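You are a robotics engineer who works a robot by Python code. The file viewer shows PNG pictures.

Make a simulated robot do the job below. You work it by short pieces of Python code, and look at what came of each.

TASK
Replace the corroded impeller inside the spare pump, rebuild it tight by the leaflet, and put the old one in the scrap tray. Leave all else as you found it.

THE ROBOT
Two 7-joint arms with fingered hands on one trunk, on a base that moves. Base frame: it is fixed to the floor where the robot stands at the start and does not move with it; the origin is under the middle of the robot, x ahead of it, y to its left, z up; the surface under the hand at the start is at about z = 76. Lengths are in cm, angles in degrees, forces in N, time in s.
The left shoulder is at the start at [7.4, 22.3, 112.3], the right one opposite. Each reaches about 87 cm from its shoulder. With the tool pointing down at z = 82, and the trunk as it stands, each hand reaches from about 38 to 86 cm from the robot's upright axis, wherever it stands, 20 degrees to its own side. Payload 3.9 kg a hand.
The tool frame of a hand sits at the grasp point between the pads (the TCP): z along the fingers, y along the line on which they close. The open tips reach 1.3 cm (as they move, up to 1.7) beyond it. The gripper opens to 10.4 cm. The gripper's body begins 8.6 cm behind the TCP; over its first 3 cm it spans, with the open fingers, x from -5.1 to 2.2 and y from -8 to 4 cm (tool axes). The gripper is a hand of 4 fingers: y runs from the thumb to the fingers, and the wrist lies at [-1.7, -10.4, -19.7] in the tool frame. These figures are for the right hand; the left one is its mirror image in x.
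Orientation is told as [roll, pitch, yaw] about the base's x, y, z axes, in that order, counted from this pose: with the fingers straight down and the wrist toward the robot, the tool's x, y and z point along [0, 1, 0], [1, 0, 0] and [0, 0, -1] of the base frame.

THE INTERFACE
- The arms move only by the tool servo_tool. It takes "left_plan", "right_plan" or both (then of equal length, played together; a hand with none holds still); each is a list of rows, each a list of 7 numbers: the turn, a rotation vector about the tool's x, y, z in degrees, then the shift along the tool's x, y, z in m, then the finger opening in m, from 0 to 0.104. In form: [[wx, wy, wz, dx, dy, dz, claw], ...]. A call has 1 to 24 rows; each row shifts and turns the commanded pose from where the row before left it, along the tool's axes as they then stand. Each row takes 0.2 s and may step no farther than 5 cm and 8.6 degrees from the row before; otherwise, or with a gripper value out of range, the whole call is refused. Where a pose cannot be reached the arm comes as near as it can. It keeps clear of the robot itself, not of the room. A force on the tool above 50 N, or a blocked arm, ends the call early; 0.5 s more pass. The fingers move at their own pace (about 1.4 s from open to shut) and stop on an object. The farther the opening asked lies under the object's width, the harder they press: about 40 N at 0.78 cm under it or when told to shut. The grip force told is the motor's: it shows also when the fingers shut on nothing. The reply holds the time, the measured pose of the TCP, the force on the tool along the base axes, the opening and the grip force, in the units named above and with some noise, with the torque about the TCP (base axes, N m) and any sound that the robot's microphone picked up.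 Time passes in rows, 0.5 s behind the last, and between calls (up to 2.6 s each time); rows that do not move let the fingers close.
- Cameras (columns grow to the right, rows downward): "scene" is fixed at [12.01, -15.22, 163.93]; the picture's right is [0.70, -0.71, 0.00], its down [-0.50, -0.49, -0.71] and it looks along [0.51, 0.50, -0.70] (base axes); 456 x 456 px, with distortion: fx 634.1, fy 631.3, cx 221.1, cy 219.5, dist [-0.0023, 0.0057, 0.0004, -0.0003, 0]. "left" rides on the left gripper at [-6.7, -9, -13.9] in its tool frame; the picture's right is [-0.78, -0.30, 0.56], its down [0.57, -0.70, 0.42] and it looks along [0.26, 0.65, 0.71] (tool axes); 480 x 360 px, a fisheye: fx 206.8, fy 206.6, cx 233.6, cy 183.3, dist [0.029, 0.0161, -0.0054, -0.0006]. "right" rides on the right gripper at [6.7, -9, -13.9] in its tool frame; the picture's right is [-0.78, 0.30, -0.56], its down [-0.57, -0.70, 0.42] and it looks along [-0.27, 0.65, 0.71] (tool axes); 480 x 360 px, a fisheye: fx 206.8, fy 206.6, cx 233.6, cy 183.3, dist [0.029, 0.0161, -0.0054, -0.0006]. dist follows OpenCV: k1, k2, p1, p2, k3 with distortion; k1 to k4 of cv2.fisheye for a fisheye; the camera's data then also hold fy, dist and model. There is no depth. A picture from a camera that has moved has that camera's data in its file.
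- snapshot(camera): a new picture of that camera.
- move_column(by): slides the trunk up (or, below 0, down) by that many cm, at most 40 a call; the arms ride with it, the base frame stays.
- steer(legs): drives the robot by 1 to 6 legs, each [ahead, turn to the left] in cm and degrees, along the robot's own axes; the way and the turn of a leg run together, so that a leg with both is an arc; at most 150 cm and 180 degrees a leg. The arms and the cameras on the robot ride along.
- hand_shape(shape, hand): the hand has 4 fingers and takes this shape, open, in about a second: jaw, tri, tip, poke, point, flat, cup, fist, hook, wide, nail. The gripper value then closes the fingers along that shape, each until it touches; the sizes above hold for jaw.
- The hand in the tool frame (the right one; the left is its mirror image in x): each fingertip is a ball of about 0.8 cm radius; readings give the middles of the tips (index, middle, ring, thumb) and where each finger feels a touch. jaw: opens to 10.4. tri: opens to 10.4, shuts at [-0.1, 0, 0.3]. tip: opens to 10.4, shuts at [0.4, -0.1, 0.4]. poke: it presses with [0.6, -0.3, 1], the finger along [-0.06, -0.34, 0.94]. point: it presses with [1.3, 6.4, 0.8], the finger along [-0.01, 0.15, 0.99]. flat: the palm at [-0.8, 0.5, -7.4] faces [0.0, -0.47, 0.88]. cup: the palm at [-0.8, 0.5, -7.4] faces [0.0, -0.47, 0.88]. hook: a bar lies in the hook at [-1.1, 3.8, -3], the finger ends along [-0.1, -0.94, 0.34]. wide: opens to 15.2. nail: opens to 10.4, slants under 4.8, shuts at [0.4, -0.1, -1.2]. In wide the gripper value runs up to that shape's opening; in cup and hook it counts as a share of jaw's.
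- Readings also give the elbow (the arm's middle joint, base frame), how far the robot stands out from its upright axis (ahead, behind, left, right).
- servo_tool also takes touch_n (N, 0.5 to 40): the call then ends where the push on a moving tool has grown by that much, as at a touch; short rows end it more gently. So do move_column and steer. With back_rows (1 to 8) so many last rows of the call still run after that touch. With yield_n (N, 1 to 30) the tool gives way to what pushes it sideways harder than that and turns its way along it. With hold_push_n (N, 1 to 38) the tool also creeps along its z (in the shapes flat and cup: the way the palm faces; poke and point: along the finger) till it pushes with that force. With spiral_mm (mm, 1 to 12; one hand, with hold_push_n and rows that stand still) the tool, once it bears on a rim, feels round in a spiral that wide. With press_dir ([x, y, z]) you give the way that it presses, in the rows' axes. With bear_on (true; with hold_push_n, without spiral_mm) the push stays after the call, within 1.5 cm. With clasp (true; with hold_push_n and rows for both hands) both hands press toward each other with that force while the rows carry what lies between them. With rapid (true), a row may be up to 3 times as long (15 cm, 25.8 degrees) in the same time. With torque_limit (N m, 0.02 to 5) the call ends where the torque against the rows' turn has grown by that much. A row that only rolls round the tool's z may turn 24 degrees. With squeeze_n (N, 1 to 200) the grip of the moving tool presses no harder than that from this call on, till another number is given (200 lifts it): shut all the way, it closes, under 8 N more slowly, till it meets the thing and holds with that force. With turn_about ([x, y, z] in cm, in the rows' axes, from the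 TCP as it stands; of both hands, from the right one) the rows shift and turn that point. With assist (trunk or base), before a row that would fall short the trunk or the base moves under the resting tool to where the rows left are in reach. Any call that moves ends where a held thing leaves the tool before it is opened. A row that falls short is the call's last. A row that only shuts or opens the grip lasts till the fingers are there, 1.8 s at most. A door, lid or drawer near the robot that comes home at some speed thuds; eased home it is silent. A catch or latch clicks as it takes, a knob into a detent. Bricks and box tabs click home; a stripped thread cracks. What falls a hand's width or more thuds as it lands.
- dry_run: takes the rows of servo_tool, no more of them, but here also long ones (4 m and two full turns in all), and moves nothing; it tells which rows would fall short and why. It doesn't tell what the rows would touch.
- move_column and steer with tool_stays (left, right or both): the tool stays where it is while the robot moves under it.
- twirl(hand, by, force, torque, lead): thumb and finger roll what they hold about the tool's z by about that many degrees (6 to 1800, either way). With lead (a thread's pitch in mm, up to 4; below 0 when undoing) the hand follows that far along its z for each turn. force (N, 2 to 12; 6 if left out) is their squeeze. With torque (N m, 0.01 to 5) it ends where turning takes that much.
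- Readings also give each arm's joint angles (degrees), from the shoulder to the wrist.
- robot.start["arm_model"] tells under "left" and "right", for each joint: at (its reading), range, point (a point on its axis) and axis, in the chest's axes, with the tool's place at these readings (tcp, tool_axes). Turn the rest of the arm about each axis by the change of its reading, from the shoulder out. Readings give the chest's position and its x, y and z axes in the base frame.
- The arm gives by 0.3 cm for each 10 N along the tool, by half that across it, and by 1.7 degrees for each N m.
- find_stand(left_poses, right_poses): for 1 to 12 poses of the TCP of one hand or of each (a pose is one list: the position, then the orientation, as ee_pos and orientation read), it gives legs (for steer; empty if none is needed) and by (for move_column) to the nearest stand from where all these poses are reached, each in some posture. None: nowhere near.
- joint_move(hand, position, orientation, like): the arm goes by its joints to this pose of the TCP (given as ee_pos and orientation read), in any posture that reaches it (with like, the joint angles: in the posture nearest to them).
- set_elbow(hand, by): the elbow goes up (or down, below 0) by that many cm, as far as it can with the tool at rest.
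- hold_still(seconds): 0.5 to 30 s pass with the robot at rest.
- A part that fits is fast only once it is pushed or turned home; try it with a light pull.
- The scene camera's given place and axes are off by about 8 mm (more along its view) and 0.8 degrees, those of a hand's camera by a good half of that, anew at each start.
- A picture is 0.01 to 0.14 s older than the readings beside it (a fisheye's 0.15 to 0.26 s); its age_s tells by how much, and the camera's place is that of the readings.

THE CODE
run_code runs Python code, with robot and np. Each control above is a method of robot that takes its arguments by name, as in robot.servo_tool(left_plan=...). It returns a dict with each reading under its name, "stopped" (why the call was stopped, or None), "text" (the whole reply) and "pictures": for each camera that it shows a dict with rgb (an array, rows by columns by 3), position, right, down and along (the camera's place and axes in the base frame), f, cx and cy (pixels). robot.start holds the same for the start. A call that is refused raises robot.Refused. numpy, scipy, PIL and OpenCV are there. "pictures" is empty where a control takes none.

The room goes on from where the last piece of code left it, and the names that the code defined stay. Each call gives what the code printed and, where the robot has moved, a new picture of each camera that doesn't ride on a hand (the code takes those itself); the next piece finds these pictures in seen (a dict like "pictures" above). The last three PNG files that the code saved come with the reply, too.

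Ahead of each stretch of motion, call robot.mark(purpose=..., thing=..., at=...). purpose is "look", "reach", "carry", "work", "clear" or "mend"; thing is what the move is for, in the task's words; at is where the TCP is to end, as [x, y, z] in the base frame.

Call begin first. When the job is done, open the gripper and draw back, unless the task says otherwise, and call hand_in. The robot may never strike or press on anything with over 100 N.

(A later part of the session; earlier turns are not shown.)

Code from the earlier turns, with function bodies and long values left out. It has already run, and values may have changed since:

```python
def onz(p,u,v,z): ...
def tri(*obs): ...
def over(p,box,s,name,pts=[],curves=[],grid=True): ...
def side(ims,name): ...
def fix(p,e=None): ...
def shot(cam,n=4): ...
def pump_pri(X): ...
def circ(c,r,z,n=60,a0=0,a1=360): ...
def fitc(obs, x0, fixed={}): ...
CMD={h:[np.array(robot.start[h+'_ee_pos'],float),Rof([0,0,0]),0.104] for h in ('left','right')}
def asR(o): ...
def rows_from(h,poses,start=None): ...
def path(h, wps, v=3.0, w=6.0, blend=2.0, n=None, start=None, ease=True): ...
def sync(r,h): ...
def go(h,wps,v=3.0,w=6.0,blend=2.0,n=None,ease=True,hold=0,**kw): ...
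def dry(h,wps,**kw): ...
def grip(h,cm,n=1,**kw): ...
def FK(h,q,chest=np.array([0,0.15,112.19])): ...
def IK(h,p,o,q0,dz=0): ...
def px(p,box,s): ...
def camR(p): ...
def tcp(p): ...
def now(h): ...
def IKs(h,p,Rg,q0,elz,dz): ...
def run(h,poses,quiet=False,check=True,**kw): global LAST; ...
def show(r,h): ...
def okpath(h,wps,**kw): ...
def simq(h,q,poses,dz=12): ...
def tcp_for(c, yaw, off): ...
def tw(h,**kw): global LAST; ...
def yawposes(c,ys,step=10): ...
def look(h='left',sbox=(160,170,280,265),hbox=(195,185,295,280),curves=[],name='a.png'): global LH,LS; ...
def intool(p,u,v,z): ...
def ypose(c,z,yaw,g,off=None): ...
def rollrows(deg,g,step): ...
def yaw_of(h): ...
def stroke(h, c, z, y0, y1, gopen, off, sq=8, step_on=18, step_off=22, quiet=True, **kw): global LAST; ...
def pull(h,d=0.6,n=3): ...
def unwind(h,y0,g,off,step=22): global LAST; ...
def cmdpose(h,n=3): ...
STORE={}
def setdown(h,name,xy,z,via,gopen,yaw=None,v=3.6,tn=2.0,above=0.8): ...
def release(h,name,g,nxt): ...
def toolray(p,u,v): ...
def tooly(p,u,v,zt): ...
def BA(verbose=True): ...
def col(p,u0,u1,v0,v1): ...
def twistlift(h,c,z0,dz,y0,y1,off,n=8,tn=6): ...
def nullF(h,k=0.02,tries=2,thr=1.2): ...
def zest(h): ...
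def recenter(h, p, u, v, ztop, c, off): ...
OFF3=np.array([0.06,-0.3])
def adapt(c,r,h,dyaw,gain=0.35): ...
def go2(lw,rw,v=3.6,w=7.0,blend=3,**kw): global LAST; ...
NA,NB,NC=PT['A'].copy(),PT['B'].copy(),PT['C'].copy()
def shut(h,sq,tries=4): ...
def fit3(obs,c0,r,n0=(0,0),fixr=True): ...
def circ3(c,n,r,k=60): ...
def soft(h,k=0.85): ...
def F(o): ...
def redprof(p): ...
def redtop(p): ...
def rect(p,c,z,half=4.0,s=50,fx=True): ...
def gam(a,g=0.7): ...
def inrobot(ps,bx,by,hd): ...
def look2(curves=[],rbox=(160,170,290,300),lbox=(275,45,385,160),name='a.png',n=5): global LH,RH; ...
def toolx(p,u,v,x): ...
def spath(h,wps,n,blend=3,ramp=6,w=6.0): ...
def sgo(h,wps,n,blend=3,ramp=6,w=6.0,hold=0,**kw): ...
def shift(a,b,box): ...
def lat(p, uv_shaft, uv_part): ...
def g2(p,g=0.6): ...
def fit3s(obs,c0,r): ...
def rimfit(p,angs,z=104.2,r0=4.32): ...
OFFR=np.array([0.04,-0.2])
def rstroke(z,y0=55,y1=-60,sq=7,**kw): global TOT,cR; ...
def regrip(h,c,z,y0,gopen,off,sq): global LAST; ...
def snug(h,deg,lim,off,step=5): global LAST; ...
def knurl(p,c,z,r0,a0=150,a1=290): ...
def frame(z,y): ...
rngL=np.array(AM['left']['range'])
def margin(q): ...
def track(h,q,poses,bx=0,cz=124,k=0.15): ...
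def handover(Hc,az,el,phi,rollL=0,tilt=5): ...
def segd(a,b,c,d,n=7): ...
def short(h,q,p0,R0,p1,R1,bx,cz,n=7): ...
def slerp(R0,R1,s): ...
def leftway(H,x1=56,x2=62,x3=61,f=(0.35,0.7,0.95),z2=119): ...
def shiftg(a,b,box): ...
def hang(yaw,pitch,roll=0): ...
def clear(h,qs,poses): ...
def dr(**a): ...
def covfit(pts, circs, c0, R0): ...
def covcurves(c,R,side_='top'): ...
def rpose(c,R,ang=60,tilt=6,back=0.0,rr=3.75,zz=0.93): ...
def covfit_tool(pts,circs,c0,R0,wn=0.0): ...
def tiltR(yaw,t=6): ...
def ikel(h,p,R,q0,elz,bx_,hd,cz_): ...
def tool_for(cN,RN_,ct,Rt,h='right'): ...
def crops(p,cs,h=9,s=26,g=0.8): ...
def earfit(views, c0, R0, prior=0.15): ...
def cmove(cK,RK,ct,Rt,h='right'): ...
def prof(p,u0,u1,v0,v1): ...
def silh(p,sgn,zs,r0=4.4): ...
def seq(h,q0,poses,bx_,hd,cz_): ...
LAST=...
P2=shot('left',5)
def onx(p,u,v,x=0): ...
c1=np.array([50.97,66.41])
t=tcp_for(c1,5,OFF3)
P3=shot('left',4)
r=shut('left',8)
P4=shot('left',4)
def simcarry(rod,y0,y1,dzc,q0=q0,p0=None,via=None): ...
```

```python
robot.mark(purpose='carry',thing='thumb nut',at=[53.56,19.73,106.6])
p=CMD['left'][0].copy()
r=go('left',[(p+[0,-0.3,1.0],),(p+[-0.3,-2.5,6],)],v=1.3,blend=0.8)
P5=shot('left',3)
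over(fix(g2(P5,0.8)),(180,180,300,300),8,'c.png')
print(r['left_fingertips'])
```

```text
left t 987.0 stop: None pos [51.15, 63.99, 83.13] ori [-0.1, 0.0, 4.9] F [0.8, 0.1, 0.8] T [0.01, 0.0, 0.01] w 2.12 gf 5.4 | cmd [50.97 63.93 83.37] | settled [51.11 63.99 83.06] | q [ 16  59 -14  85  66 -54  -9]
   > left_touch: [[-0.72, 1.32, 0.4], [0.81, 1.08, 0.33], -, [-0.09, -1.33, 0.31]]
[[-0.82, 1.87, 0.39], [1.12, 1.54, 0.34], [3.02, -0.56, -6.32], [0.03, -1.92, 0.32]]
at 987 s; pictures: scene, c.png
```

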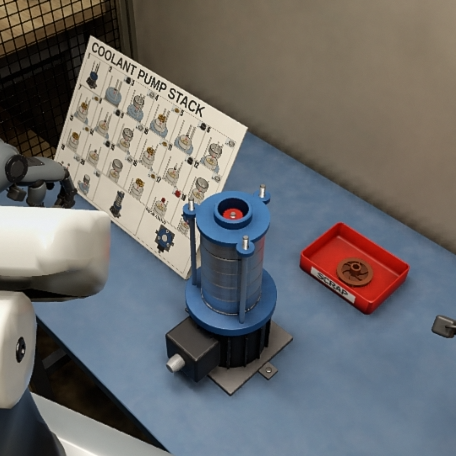

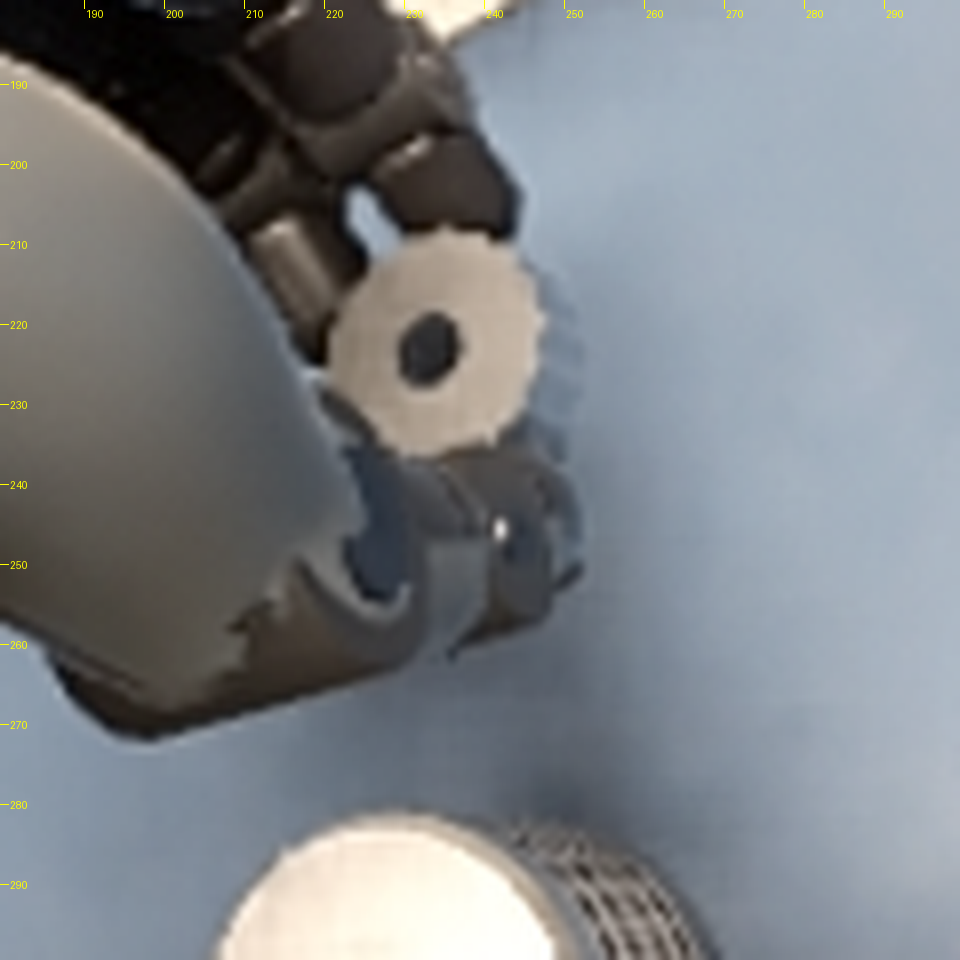

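```python
q0=np.array(LAST['left_joint angles'])
OFFN=tooly(P5,233,223.3,0.1)[:2]; print('nut in tool',OFFN)
tB=tcp_for(NB,-35,OFFN)
wps=[([48.5,54,98],-3),([48.5,40,110],-15),([51.5,25,112],-30),([tB[0],tB[1],110.8],-35)]
ps=spath('left',wps,24,blend=5,ramp=5)
rows=np.array(rows_from('left',ps)); print(np.linalg.norm(rows[:,3:6],axis=1).max())
print(np.round([p for p,_,_ in ps],1)[10:])
Q=simq('left',q0,inrobot(ps,9.4,0,20),dz=118.1-112.19); print(np.round(Q[::3]).astype(int),np.round(Q[-1]))
print(robot.dry_run(left_plan=rows.tolist())['text'])
```

```text
nut in tool [0.07 0.31]
0.03149785228378941
[[ 48.5  48.1 103.1]
 [ 48.5  45.8 105. ]
 [ 48.5  43.5 107. ]
 [ 48.6  41.  108.7]
 [ 48.9  38.4 109.8]
 [ 49.4  35.4 110.6]
 [ 50.   32.5 111. ]
 [ 50.6  29.5 111.4]
 [ 51.3  26.6 111.6]
 [ 51.9  24.1 111.5]
 [ 52.4  22.2 111.4]
 [ 52.9  20.9 111. ]
 [ 53.2  20.1 110.9]
 [ 53.3  19.8 110.8]]
[[ 16  60 -14  87  66 -55  -8]
 [ 13  63 -11  95  67 -58  -5]
 [  9  69  -4 109  71 -64   1]
 [ 10  72   2 120  76 -71   6]
 [ 18  74   1 127  82 -78  12]
 [ 33  72  -7 131  85 -82  18]
 [ 48  63 -21 132  83 -84  22]
 [ 55  55 -29 130  79 -84  23]] [ 56.  54. -31. 130.  79. -84.  23.]
every row is in reach
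left fingertips at the last pose, as now bent (base frame): [[54.6, 18.0, 110.1], [55.4, 19.7, 110.2], [54.8, 22.5, 116.8], [51.9, 20.8, 110.2]]
at 987 s; pictures: scene
```

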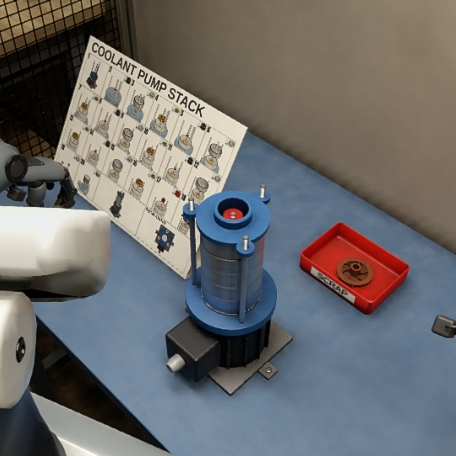

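```python
r=run('left',ps)
P6=shot('left',5); S6=shot('scene',5)
im1=over(fix(g2(P6,0.8)),(195,185,295,285),8,None,pts=[[*NB[:2],106.98],[*NB[:2],105.05]])
im2=over(fix(g2(S6,0.8)),(205,175,285,265),9,None,pts=[[*NB[:2],106.98],[*NB[:2],105.05]])
side([im1,im2],'c.png'); print(r['left_elbow'],r['left_fingertips'])
```

```text
left t 992.1 stop: None pos [53.67, 19.85, 110.47] ori [0.1, 0.1, -34.7] F [0.2, 0.4, -1.0] T [0.02, 0.0, 0.0] w 2.06 gf 5.9 | cmd [ 53.26  19.85 110.8 ] | settled [ 53.72  19.78 110.44] | q [ 56  53 -32 129  78 -84  23]
   > left_touch: [[-0.69, 1.28, 0.35], [0.76, 1.04, 0.4], -, [-0.09, -1.29, 0.28]]
[23.89, 48.45, 112.65] [[-0.82, 1.87, 0.39], [1.16, 1.62, 0.34], [2.97, -0.41, -6.39], [0.03, -1.92, 0.32]]
at 992 s; pictures: scene, c.png
```

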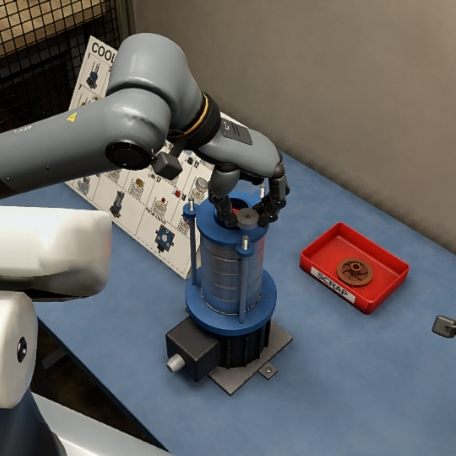

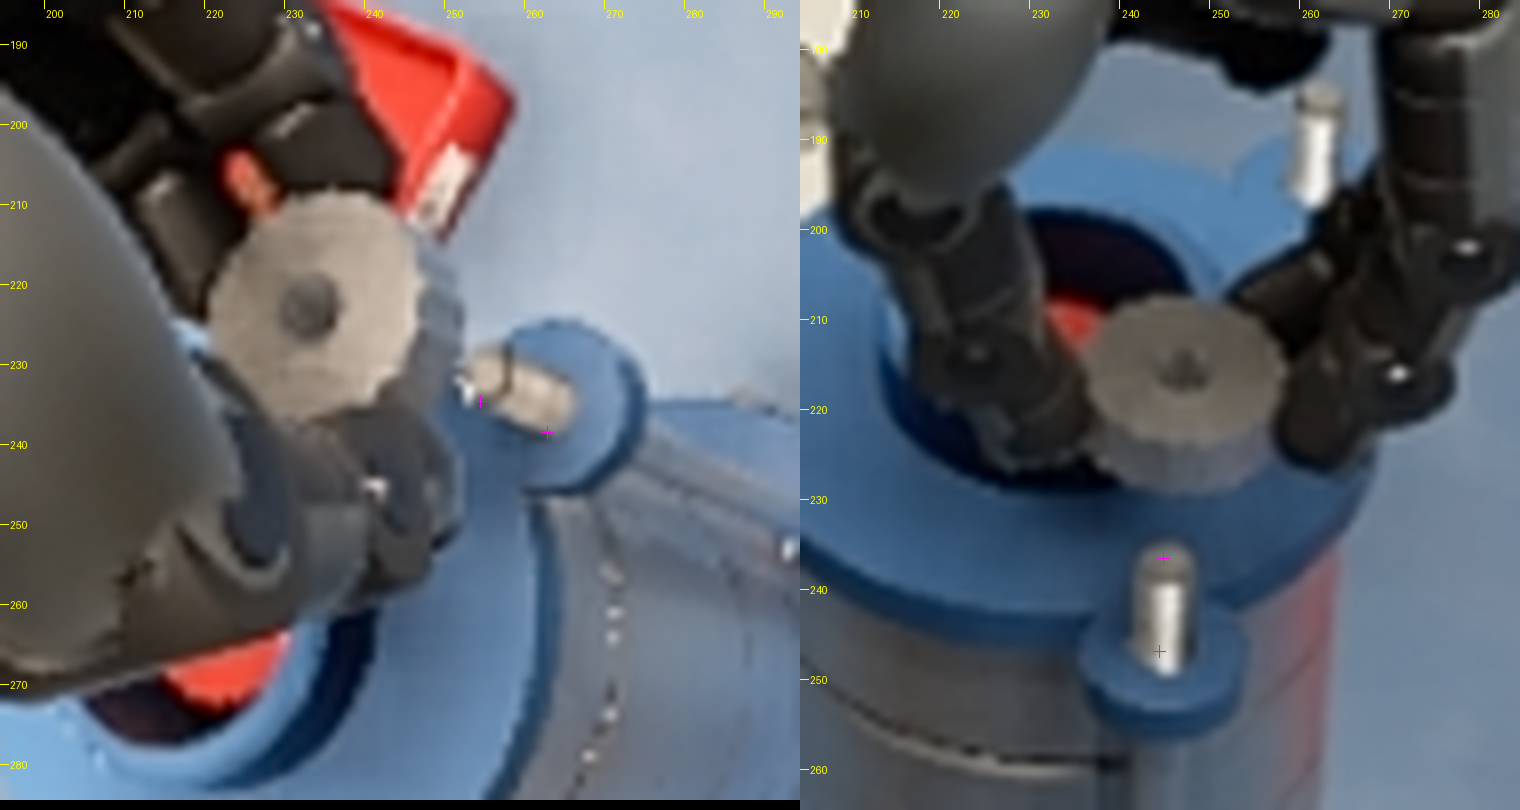

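```python
b1=(218,204,278,250); b2=(230,203,266,258)
im1=over(fix(g2(P6,0.8)),b1,16,None); im2=over(fix(g2(S6,0.7)),b2,16,None)
side([im1,im2],'c.png')
def rel(PL,SC,nutL,nutS,rodL,rodS):
    a,ea=tri((fix(PL),*nutL),(fix(SC),*nutS)); b,eb=tri((fix(PL),*rodL),(fix(SC),*rodS))
    print('nut',a,ea,'rod',b,eb,'nut-rod',a-b); return a-b
rel(P6,S6,(233.2,223),(247,215.6),(255,230.5),(245,236.7))
```

```text
nut [ 53.64  19.62 110.76] [0.03, 0.03] rod [ 53.22  19.35 107.61] [0.1, 0.1] nut-rod [0.42 0.27 3.15]
at 992 s; pictures: c.png
```

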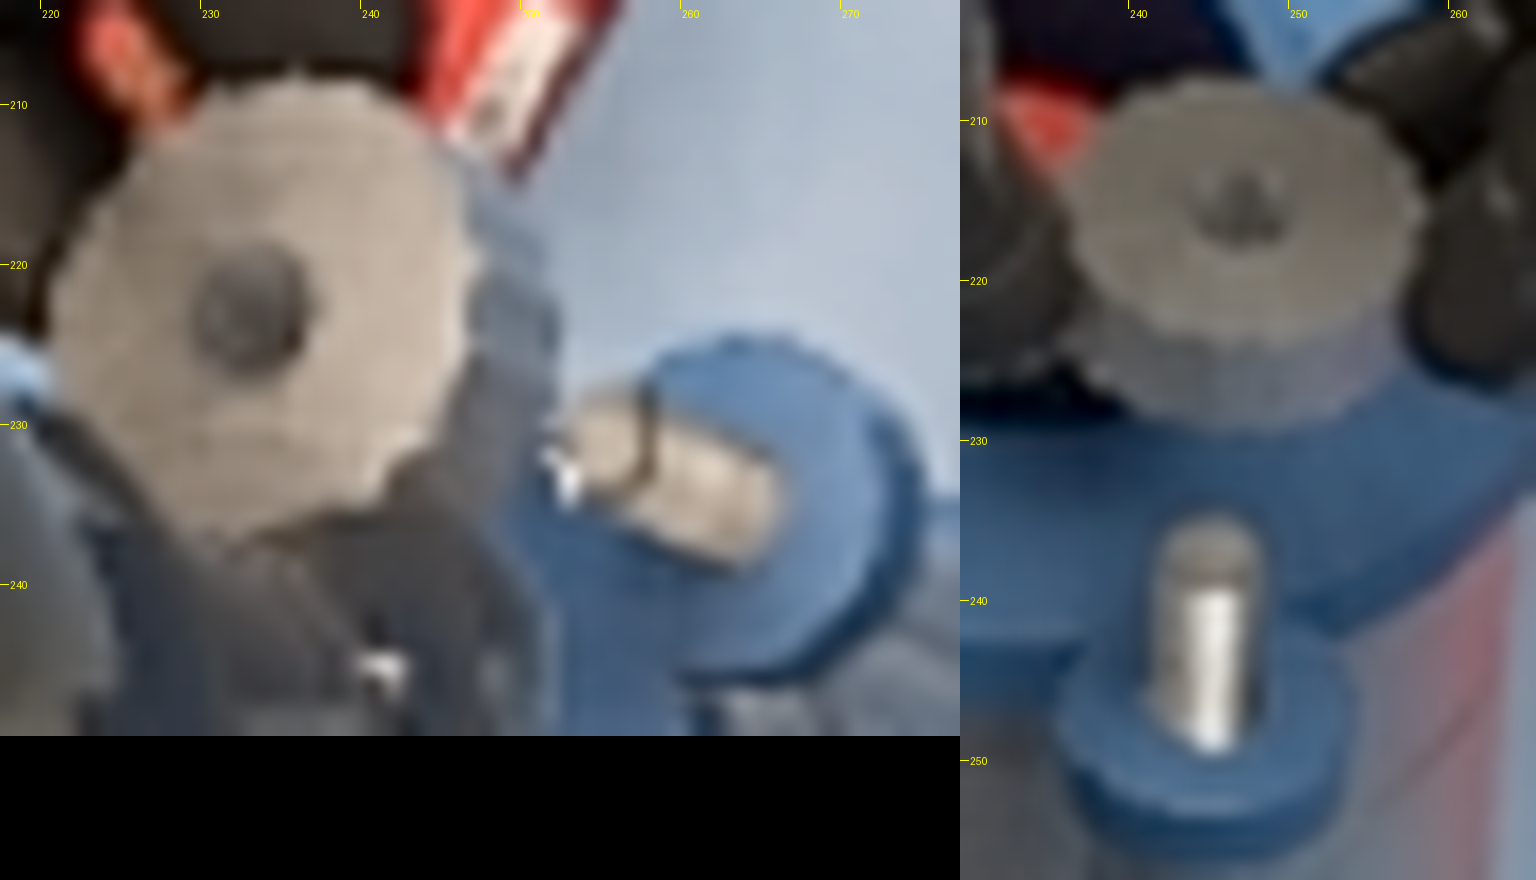

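```python
def rel2(PL,SC,nutL,nutS,rodL,rodS,zn,zr=106.98):
    A=[];b=[]
    for nm,p,nu,ro in (('left',PL,nutL,rodL),('scene',SC,nutS,rodS)):
        q=fix(p); N=onz(q,*nu,zn); Rr=onz(q,*ro,zr); d=(Rr-np.array(q['position']))[:2]; d/=np.linalg.norm(d); n=np.array([-d[1],d[0]])
        e=(N-Rr)[:2]; print(nm,'nut',N,'rod',Rr,'diff',e,'lateral',round(e@n,3),'n',n,'radial',round(e@d,3))
        k=np.linalg.norm((Rr-np.array(q['position']))[:2])/(q['position'][2]-zr)
        A+=[[*n,0],[*d,k]]; b+=[e@n,e@d]
    A.append([0,0,0.35]); b.append(0)
    x=np.linalg.lstsq(np.array(A),np.array(b),rcond=None)[0]; print('offset xy, dz',x); return x
e=rel2(P6,S6,(233.2,222.9),(247.1,215.5),(255.3,231.2),(245.1,236.8),110.38)
```

```text
left nut [ 53.99  19.63 110.38] rod [ 53.66  19.39 106.98] diff [0.32 0.24] lateral 0.233 n [-0.02  1.  ] radial 0.328
scene nut [ 53.92  19.86 110.38] rod [ 53.55  19.69 106.98] diff [0.37 0.17] lateral -0.115 n [-0.65  0.76] radial 0.393
offset xy, dz [ 0.39  0.22 -0.06]
at 992 s; pictures: none, as the robot has not moved
```

```python
soft('left'); p=CMD['left'][0].copy()
r=go('left',[(p+[-0.39,-0.22,-1.75],)],v=0.7)
P7=shot('left',5); S7b=shot('scene',5)
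b1=(218,204,278,250); b2=(230,211,266,258)
side([over(fix(g2(P7,0.8)),b1,16,None),over(fix(g2(S7b,0.7)),b2,16,None)],'c.png')
```

```text
left t 993.2 stop: None pos [53.05, 19.57, 108.75] ori [0.0, 0.0, -34.7] F [0.0, -0.3, -0.6] T [0.0, -0.01, 0.01] w 2.06 gf 5.5 | cmd [ 53.24  19.6  108.76] | settled [ 53.28  19.65 108.62] | q [ 54  54 -33 131  75 -82  23]
   > left_touch: [[-0.67, 1.32, 0.31], [0.82, 1.12, 0.42], -, [-0.09, -1.32, 0.24]]
at 993 s; pictures: scene, c.png
```

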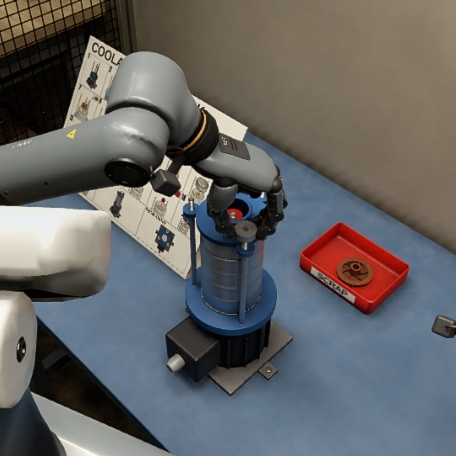

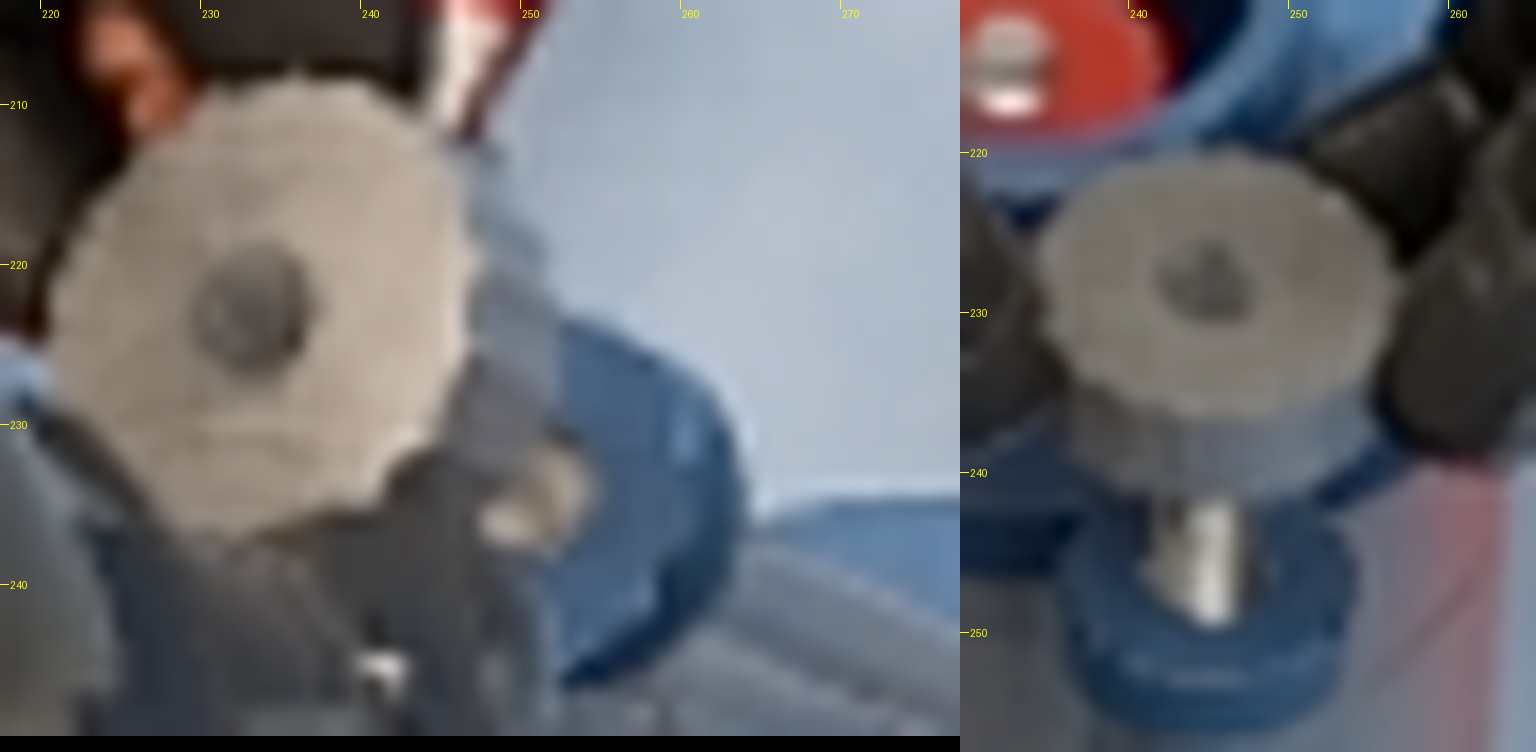

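```python
q=fix(S7b); print(onz(q,245.1,228.1,108.62), onz(q,245.1,236.8,106.98))
q=fix(P7); print(onz(q,233.2,222.9,108.62), onz(q,250.2,234.2,105.05), onz(fix(P6),262.6,235.3,105.05), onz(fix(P6),255.3,231.2,106.98))
R7=onz(fix(P6),255.3,231.2,106.98)
over(fix(g2(P7,0.8)),(218,204,278,250),16,'c.png',curves=[circ(R7,0.4,105.05),circ(R7,1.15,105.05),circ(R7,0.4,108.62),circ(R7,1.38,108.62)])
print(tcp(P7)[0],tcp(P6)[0])
```

```text
[ 53.46  19.69 108.62] [ 53.55  19.69 106.98]
[ 53.5   19.49 108.62] [ 53.66  19.77 105.05] [ 53.79  19.43 105.05] [ 53.66  19.39 106.98]
[ 53.28  19.65 108.62] [ 53.72  19.78 110.44]
at 993 s; pictures: c.png
```

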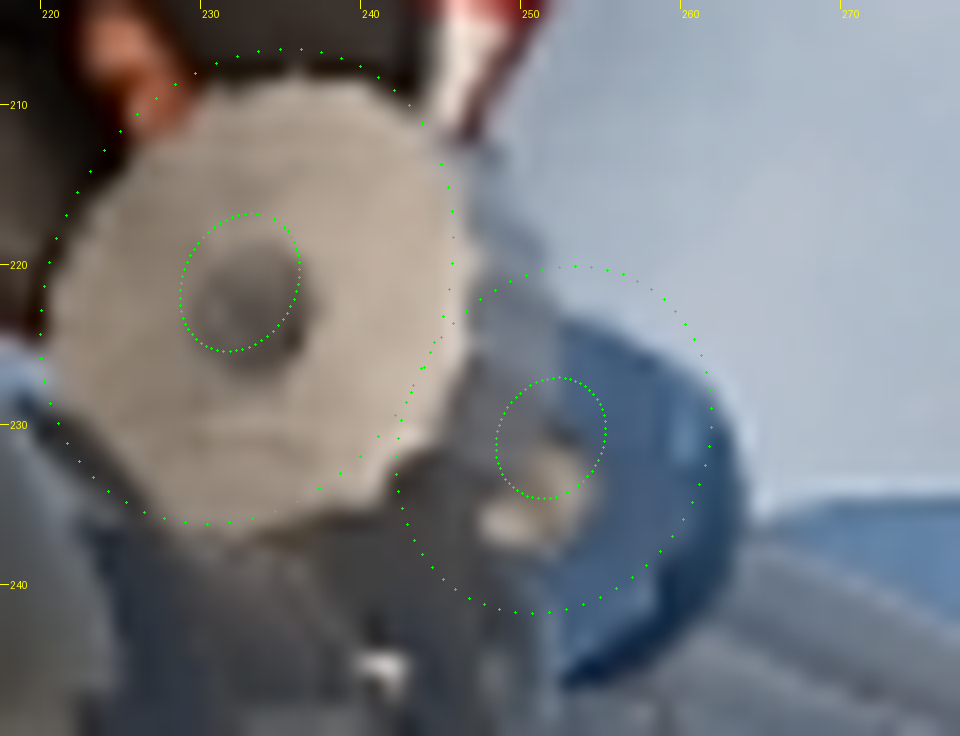

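```python
P8=shot('left',6); S8=shot('scene',6)
print(tcp(P8)[0],P8.get('age_s'))
b1=(218,204,278,250); b2=(230,211,266,258)
Rr=[53.66,19.77]
side([over(fix(g2(P8,0.7)),b1,16,None,curves=[circ(Rr,0.4,105.05),circ(Rr,1.2,105.05)]),over(fix(g2(S8,0.7)),b2,16,None,curves=[circ([53.55,19.69],1.38,108.62),circ([53.55,19.69],0.4,105.05)])],'c.png')
```

```text
[ 53.28  19.65 108.62] 0.227
at 993 s; pictures: c.png
```

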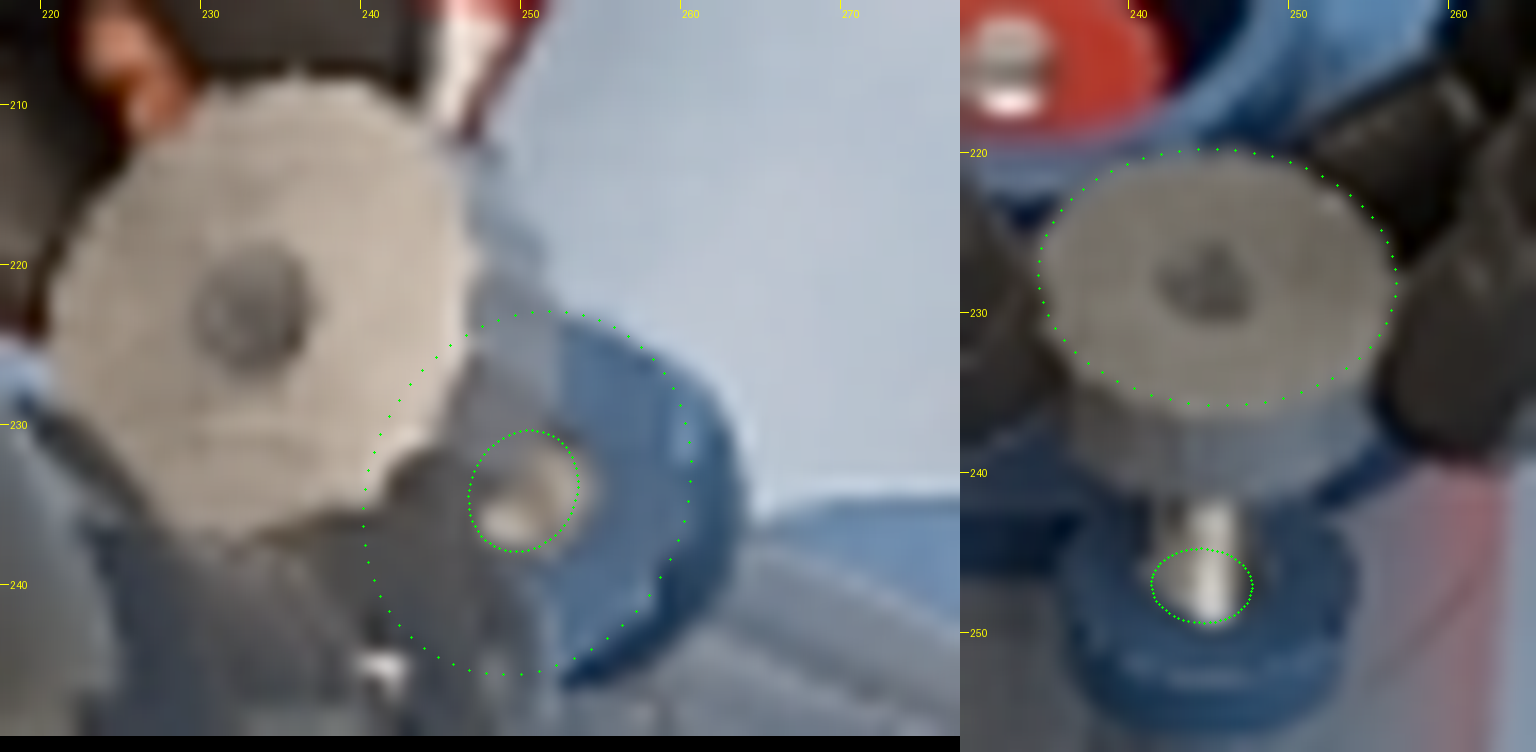

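```python
def rel3(items,zn,wz=0.05):
    # items: (pic, nut uv, rod uv, rod z)
    A=[];b=[]
    for p,nu,ro,zr in items:
        q=fix(p); N=onz(q,*nu,zn); Rr=onz(q,*ro,zr); d=(Rr-np.array(q['position']))[:2]; d/=np.linalg.norm(d); n=np.array([-d[1],d[0]])
        e=(N-Rr)[:2]; k=np.linalg.norm((N-np.array(q['position']))[:2])/(q['position'][2]-zn)
        print(p['cam'],'nut',N,'rod',Rr,'lateral',round(e@n,3),'n',n,'radial',round(e@d,3),'k',round(k,2))
        A+=[[*n,0],[*(0.6*d),0.6*k]]; b+=[e@n,0.6*e@d]
    A.append([0,0,wz]); b.append(0); A=np.array(A); b=np.array(b)
    x=np.linalg.lstsq(A,b,rcond=None)[0]; print('offset xy, dz',x,'res',A@x-b); return x
e=rel3([(P8,(233.2,222.9),(250.5,234.1),105.05),(S8,(245.2,228.2),(245.05,236.8),106.98)],108.62)
e=rel3([(P8,(233.2,222.9),(250.5,234.1),105.05),(S8,(245.2,228.2),(244.7,247.1),105.05)],108.62)
for nm in STORE: print(nm, STORE[nm].get('pos'), STORE[nm].get('touch'))
```

```text
left nut [ 53.5   19.49 108.62] rod [ 53.63  19.75 105.05] lateral -0.247 n [-0.06  1.  ] radial -0.15 k 0.79
scene nut [ 53.46  19.67 108.62] rod [ 53.54  19.7  106.98] lateral 0.034 n [-0.65  0.76] radial -0.081 k 0.97
offset xy, dz [-0.37 -0.27  0.35] res [ 0.    0.02  0.01 -0.02  0.02]
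left nut [ 53.5   19.49 108.62] rod [ 53.63  19.75 105.05] lateral -0.247 n [-0.06  1.  ] radial -0.15 k 0.79
scene nut [ 53.46  19.67 108.62] rod [ 53.56  19.69 105.05] lateral 0.054 n [-0.65  0.76] radial -0.086 k 0.97
offset xy, dz [-0.4  -0.27  0.38] res [ 0.    0.02  0.01 -0.02  0.02]
thumb nut A [53.05 59.04 77.41] [[-0.75, 0.84, 0.34], None, None, [0.01, -1.7, 0.28]]
thumb nut B [53.12 53.13 77.31] [[-0.66, 0.92, 0.49], [0.75, 0.75, 0.35], None, [0.03, -1.72, 0.29]]
thumb nut C [52.86 47.95 77.17] [[-0.51, 0.79, 0.43], [0.76, 0.71, 0.4], None, [-0.03, -1.78, 0.35]]
red shaft nut [41.3  53.99 77.36] [[-0.6, 0.81, 0.54], [0.67, 0.81, 0.32], None, [0.13, -1.49, 0.26]]
top chamber with its impeller [46.19 42.86 78.62] [[-0.97, 4.6, -0.61], [0.81, 4.45, 0.53], None, [-0.11, -4.56, -1.02]]
at 993 s; pictures: none, as the robot has not moved
```

```python
p=CMD['left'][0].copy()
r=go('left',[(p+[0.37,0.23,-0.25],)],v=0.25,hold=1)
P9=shot('left',5); S9=shot('scene',5)
side([over(fix(g2(P9,0.7)),b1,16,None),over(fix(g2(S9,0.7)),b2,16,None)],'c.png')
```

```text
left t 994.2 stop: None pos [53.46, 19.61, 108.59] ori [-0.2, 0.1, -34.6] F [1.5, 0.0, -1.0] T [0.01, -0.01, 0.0] w 2.06 gf 5.6 | cmd [ 53.61  19.83 108.51] | settled [ 53.65  19.7  108.47] | q [ 54  53 -33 130  75 -82  23]
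   > left_touch: [[-0.67, 1.25, 0.44], [0.72, 1.13, 0.43], -, [-0.16, -1.34, 0.34]]
at 994 s; pictures: scene, c.png
```

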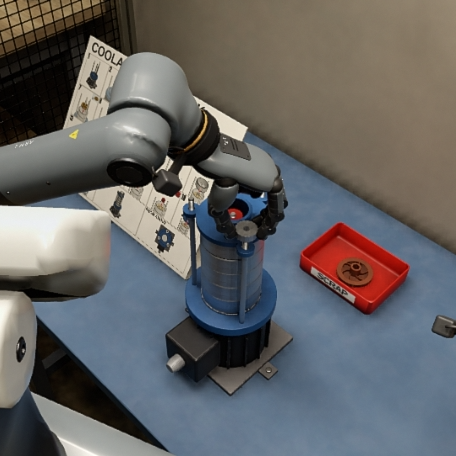

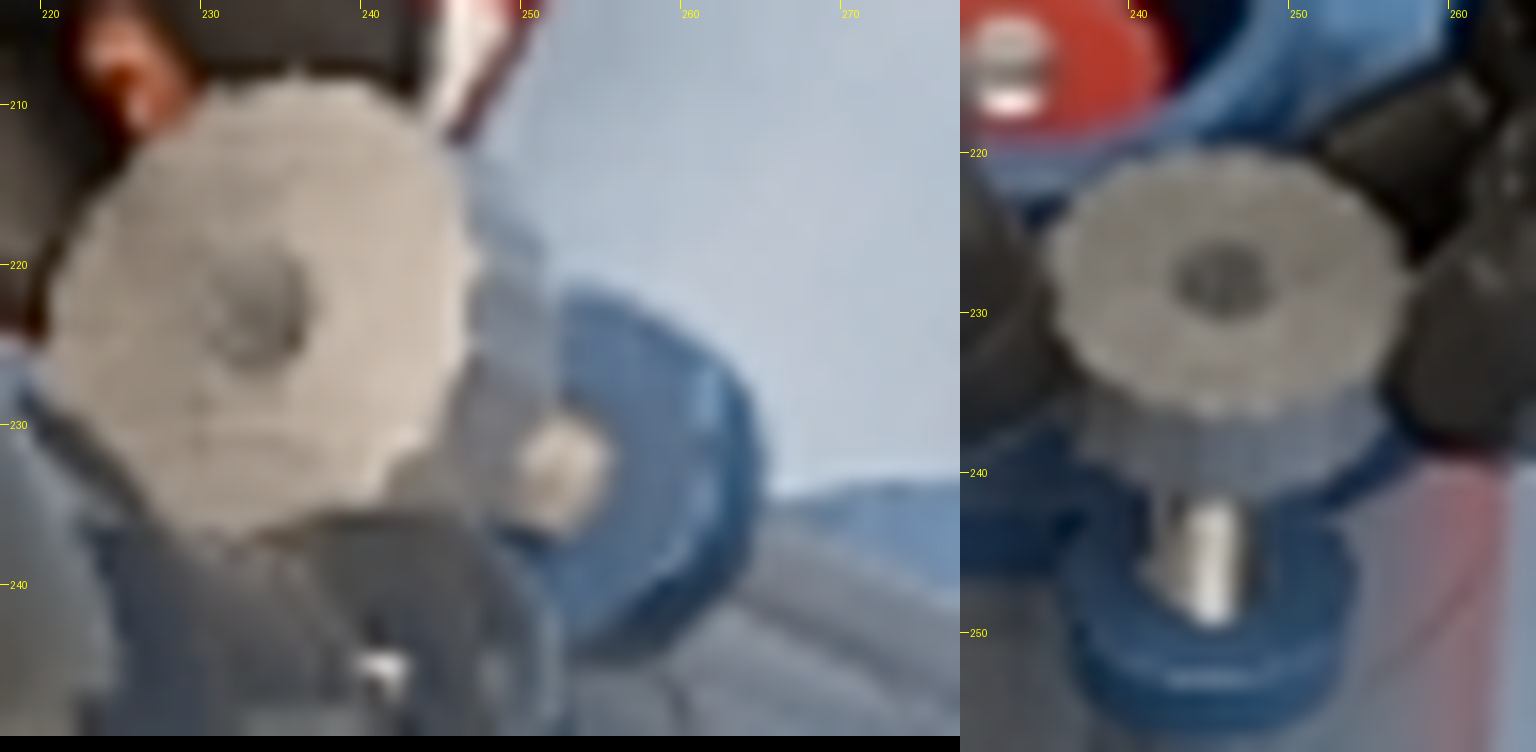

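```python
e=rel3([(P9,(233.2,222.9),(251.9,232.6),105.05),(S9,(246.0,228.1),(245.05,236.8),106.98)],108.8)
```

```text
left nut [ 53.6   19.53 108.8 ] rod [ 53.84  19.59 105.05] lateral -0.046 n [-0.04  1.  ] radial -0.24 k 0.79
scene nut [ 53.41  19.5  108.8 ] rod [ 53.54  19.7  106.98] lateral -0.064 n [-0.65  0.76] radial -0.231 k 0.97
offset xy, dz [ 0.03 -0.04 -0.27] res [-0.    0.03  0.01 -0.02 -0.01]
at 994 s; pictures: none, as the robot has not moved
```

```python
p=CMD['left'][0].copy(); R0_=CMD['left'][1].copy()
r=go('left',[([p[0]-0.03,p[1]+0.03,106.5],)],v=0.2,ease=False,touch_n=2.5)
P10=shot('left',4); S10=shot('scene',4)
side([over(fix(g2(P10,0.7)),b1,16,None),over(fix(g2(S10,0.7)),b2,16,None)],'c.png')
```

```text
left t 996.9 stop: stopped in row 11 (left hand): the force on the tool changed by as much as was asked; the commanded pose now lies on the row's line, as far along as the tool got pos [53.56, 19.84, 106.82] ori [-0.2, 0.0, -34.7] F [-0.1, 0.1, 0.5] T [0.0, 0.0, 0.01] w 2.24 gf 7.1 | cmd [ 53.56  19.84 106.82] | settled [ 53.5   19.72 106.85] | q [ 52  53 -34 131  73 -80  22]
   > left_touch: [[-0.73, 1.33, 0.32], [0.8, 1.0, 0.28], -, [-0.12, -1.31, 0.17]]
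   > stopped in row 11 (left hand): the force on the tool changed by as much as was asked; the commanded pose now lies on the row's line, as far along as the tool got
at 997 s; pictures: scene, c.png
```

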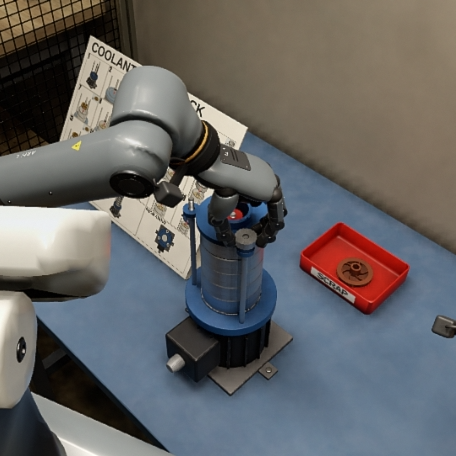

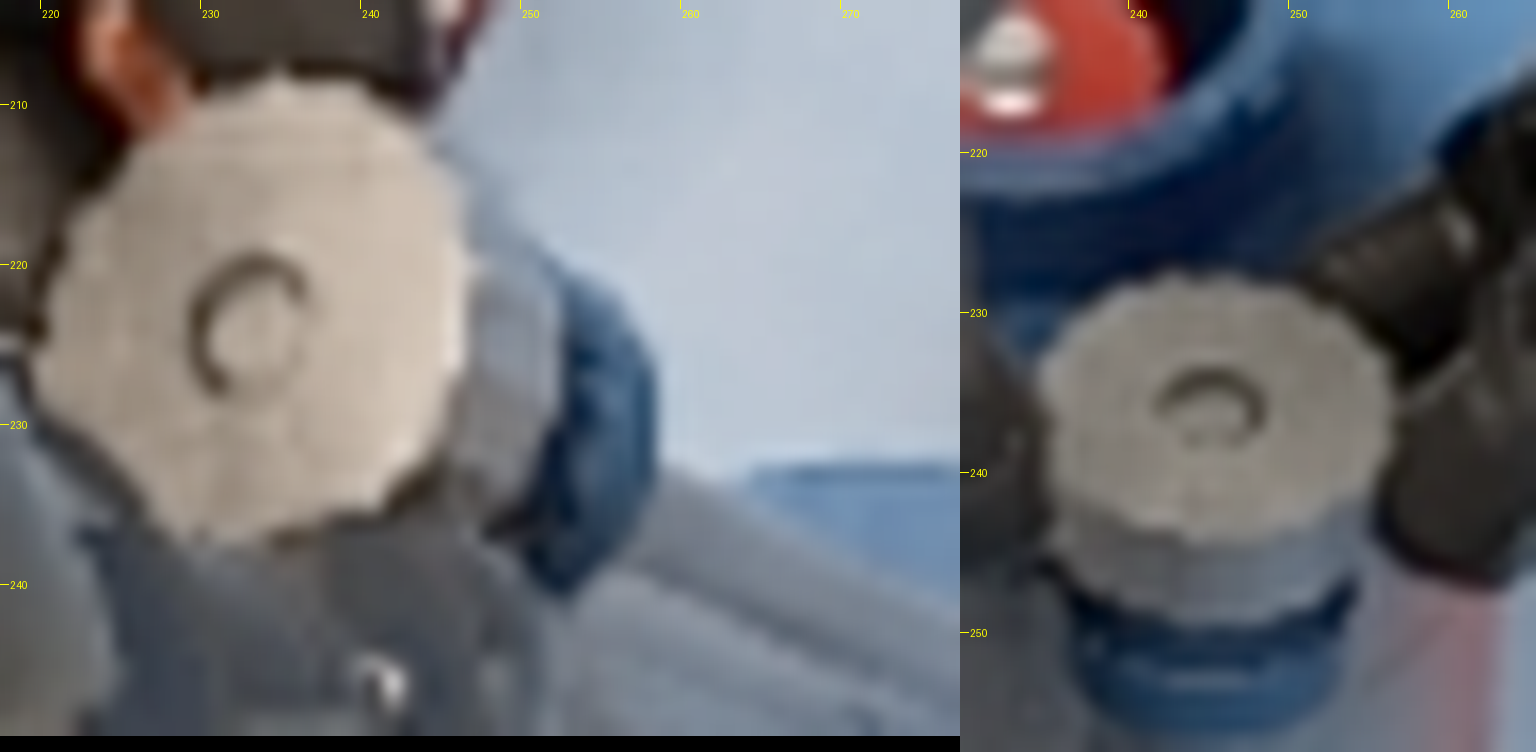

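```python
def tipcentre(r,h='left'):
    T=np.array(r[h+'_fingertips'])[[0,1,3],:2]
    A=2*(T[1:]-T[0]); b=(T[1:]**2).sum(1)-(T[0]**2).sum(); c=np.linalg.solve(A,b); return c,np.linalg.norm(T[0]-c)
print(tooly(P10,233,224,-0.2),tipcentre(LAST))
OFS=(-0.03,0.0)
CMD['left'][1]=asR(-34.8)
cB=(CMD['left'][0]+CMD['left'][1]@np.array([*OFS,0]))[:2]; print(cB)
robot.mark(purpose='work',thing='thumb nut',at=[53.56,19.73,106.6])
rows=rollrows(50,0.0,14)
for rw in rows: rw[5]=0.0012/len(rows)
print(dr(left_plan=rows))
r=robot.servo_tool(left_plan=rows,turn_about=[OFS[0],OFS[1],0]); LAST=r
zB=CMD['left'][0][2]-0.12
CMD['left']=list(ypose(cB,zB,-84.8,0,OFS)); show(r,'left')
P11=shot('left',4); S11=shot('scene',4)
side([over(fix(g2(P11,0.7)),b1,16,None),over(fix(g2(S11,0.7)),b2,16,None)],'c.png')
```

```text
[-0.05  0.06 -0.2 ] (array([-0.01,  0.02]), np.float64(1.9840486411417733))
[53.54 19.82]
ok
left t 998.4 stop: None pos [53.51, 19.63, 106.9] ori [0.1, 0.2, -85.2] F [0.5, 0.3, 2.9] T [-0.02, 0.02, 0.04] w 2.17 gf 8.2 | cmd [ 53.57  19.82 106.7 ] | settled [ 53.46  19.65 106.81] | q [ 58  45 -31 111 103 -91 -33]
   > left_touch: [[-0.68, 1.29, 0.36], [0.73, 0.97, 0.31], -, [-0.08, -1.27, 0.23]]
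at 998 s; pictures: scene, c.png
```

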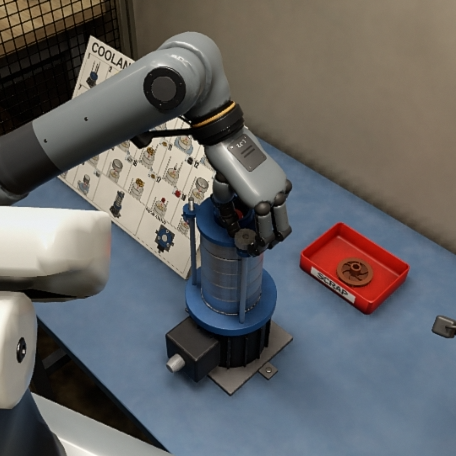

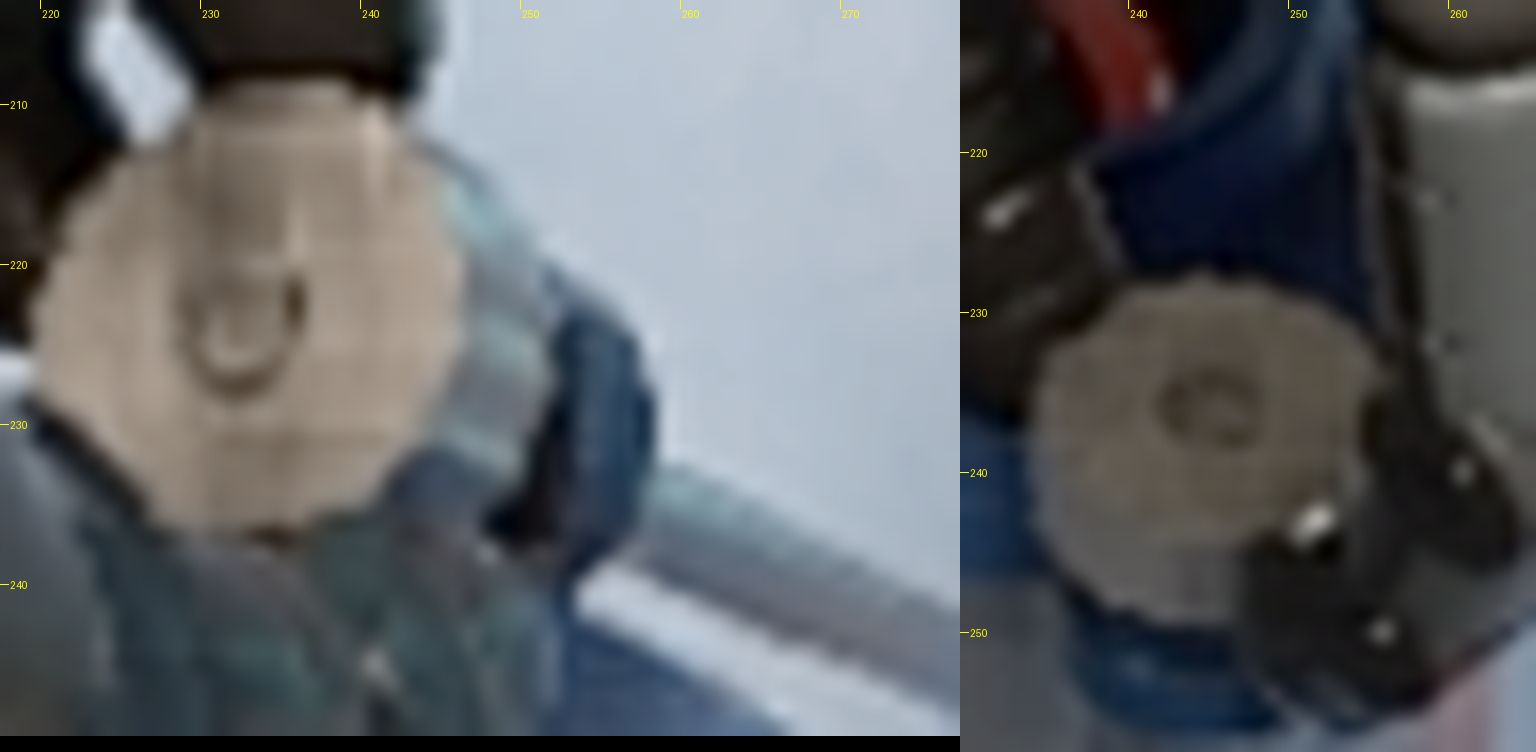

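```python
def drystroke(h,y0,y1,off):
    ya=yaw_of(h); rows=rollrows(-(y0-ya),0.032,22)+rollrows(-(y1-y0),0.0,18)
    return dr(**{h+'_plan':rows})
print(drystroke('left',3,-94,OFS))
zB=106.6; turnedB=50
for k in range(4):
    r=stroke('left',cB,zB,3,-94,3.2,OFS,sq=8)
    print('   T',r['left_wrist_torque'])
    if r['stopped']: break
    turnedB+=97
    cB=adapt(cB,r,'left',-97)
P12=shot('left',4); S12=shot('scene',4)
side([over(fix(g2(P12,0.7)),b1,16,None),over(fix(g2(S12,0.7)),b2,16,None)],'c.png'); print(cB,turnedB)
```

```text
ok
t 1003.5 [53.69, 19.6, 106.63] -94.0 F [1.8, -0.9, -0.3] w 1.87 touch [[-0.79, 1.3, 0.36], [0.59, 1.11, 0.39], None, [-0.17, -1.49, 0.32]] [ 60  44 -33 107 108 -94 -42]
   T [-0.01, 0.02, 0.06]
t 1008.7 [53.45, 19.49, 106.69] -94.2 F [0.0, -2.1, -0.3] w 1.97 touch [[-0.52, 1.33, 0.43], [0.84, 1.07, 0.33], None, [0.11, -1.35, 0.24]] [ 60  45 -33 107 108 -93 -42]
   T [-0.04, 0.01, 0.05]
t 1013.7 [53.46, 19.54, 106.71] -94.2 F [-0.1, -0.1, 0.3] w 2.15 touch [[-0.67, 1.35, 0.37], [0.79, 0.98, 0.43], None, [-0.24, -1.33, 0.29]] [ 61  46 -34 107 109 -93 -42]
   T [-0.06, 0.01, 0.0]
t 1019.5 [53.58, 19.69, 106.73] -93.7 F [1.1, -0.3, -2.7] w 2.0 touch [[-0.6, 1.32, 0.36], [0.76, 1.12, 0.45], None, [0.08, -1.31, 0.27]] [ 62  46 -35 107 110 -92 -42]
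   T [0.01, -0.01, 0.08]
[53.54 19.76] 438
at 1019 s; pictures: scene, c.png
```

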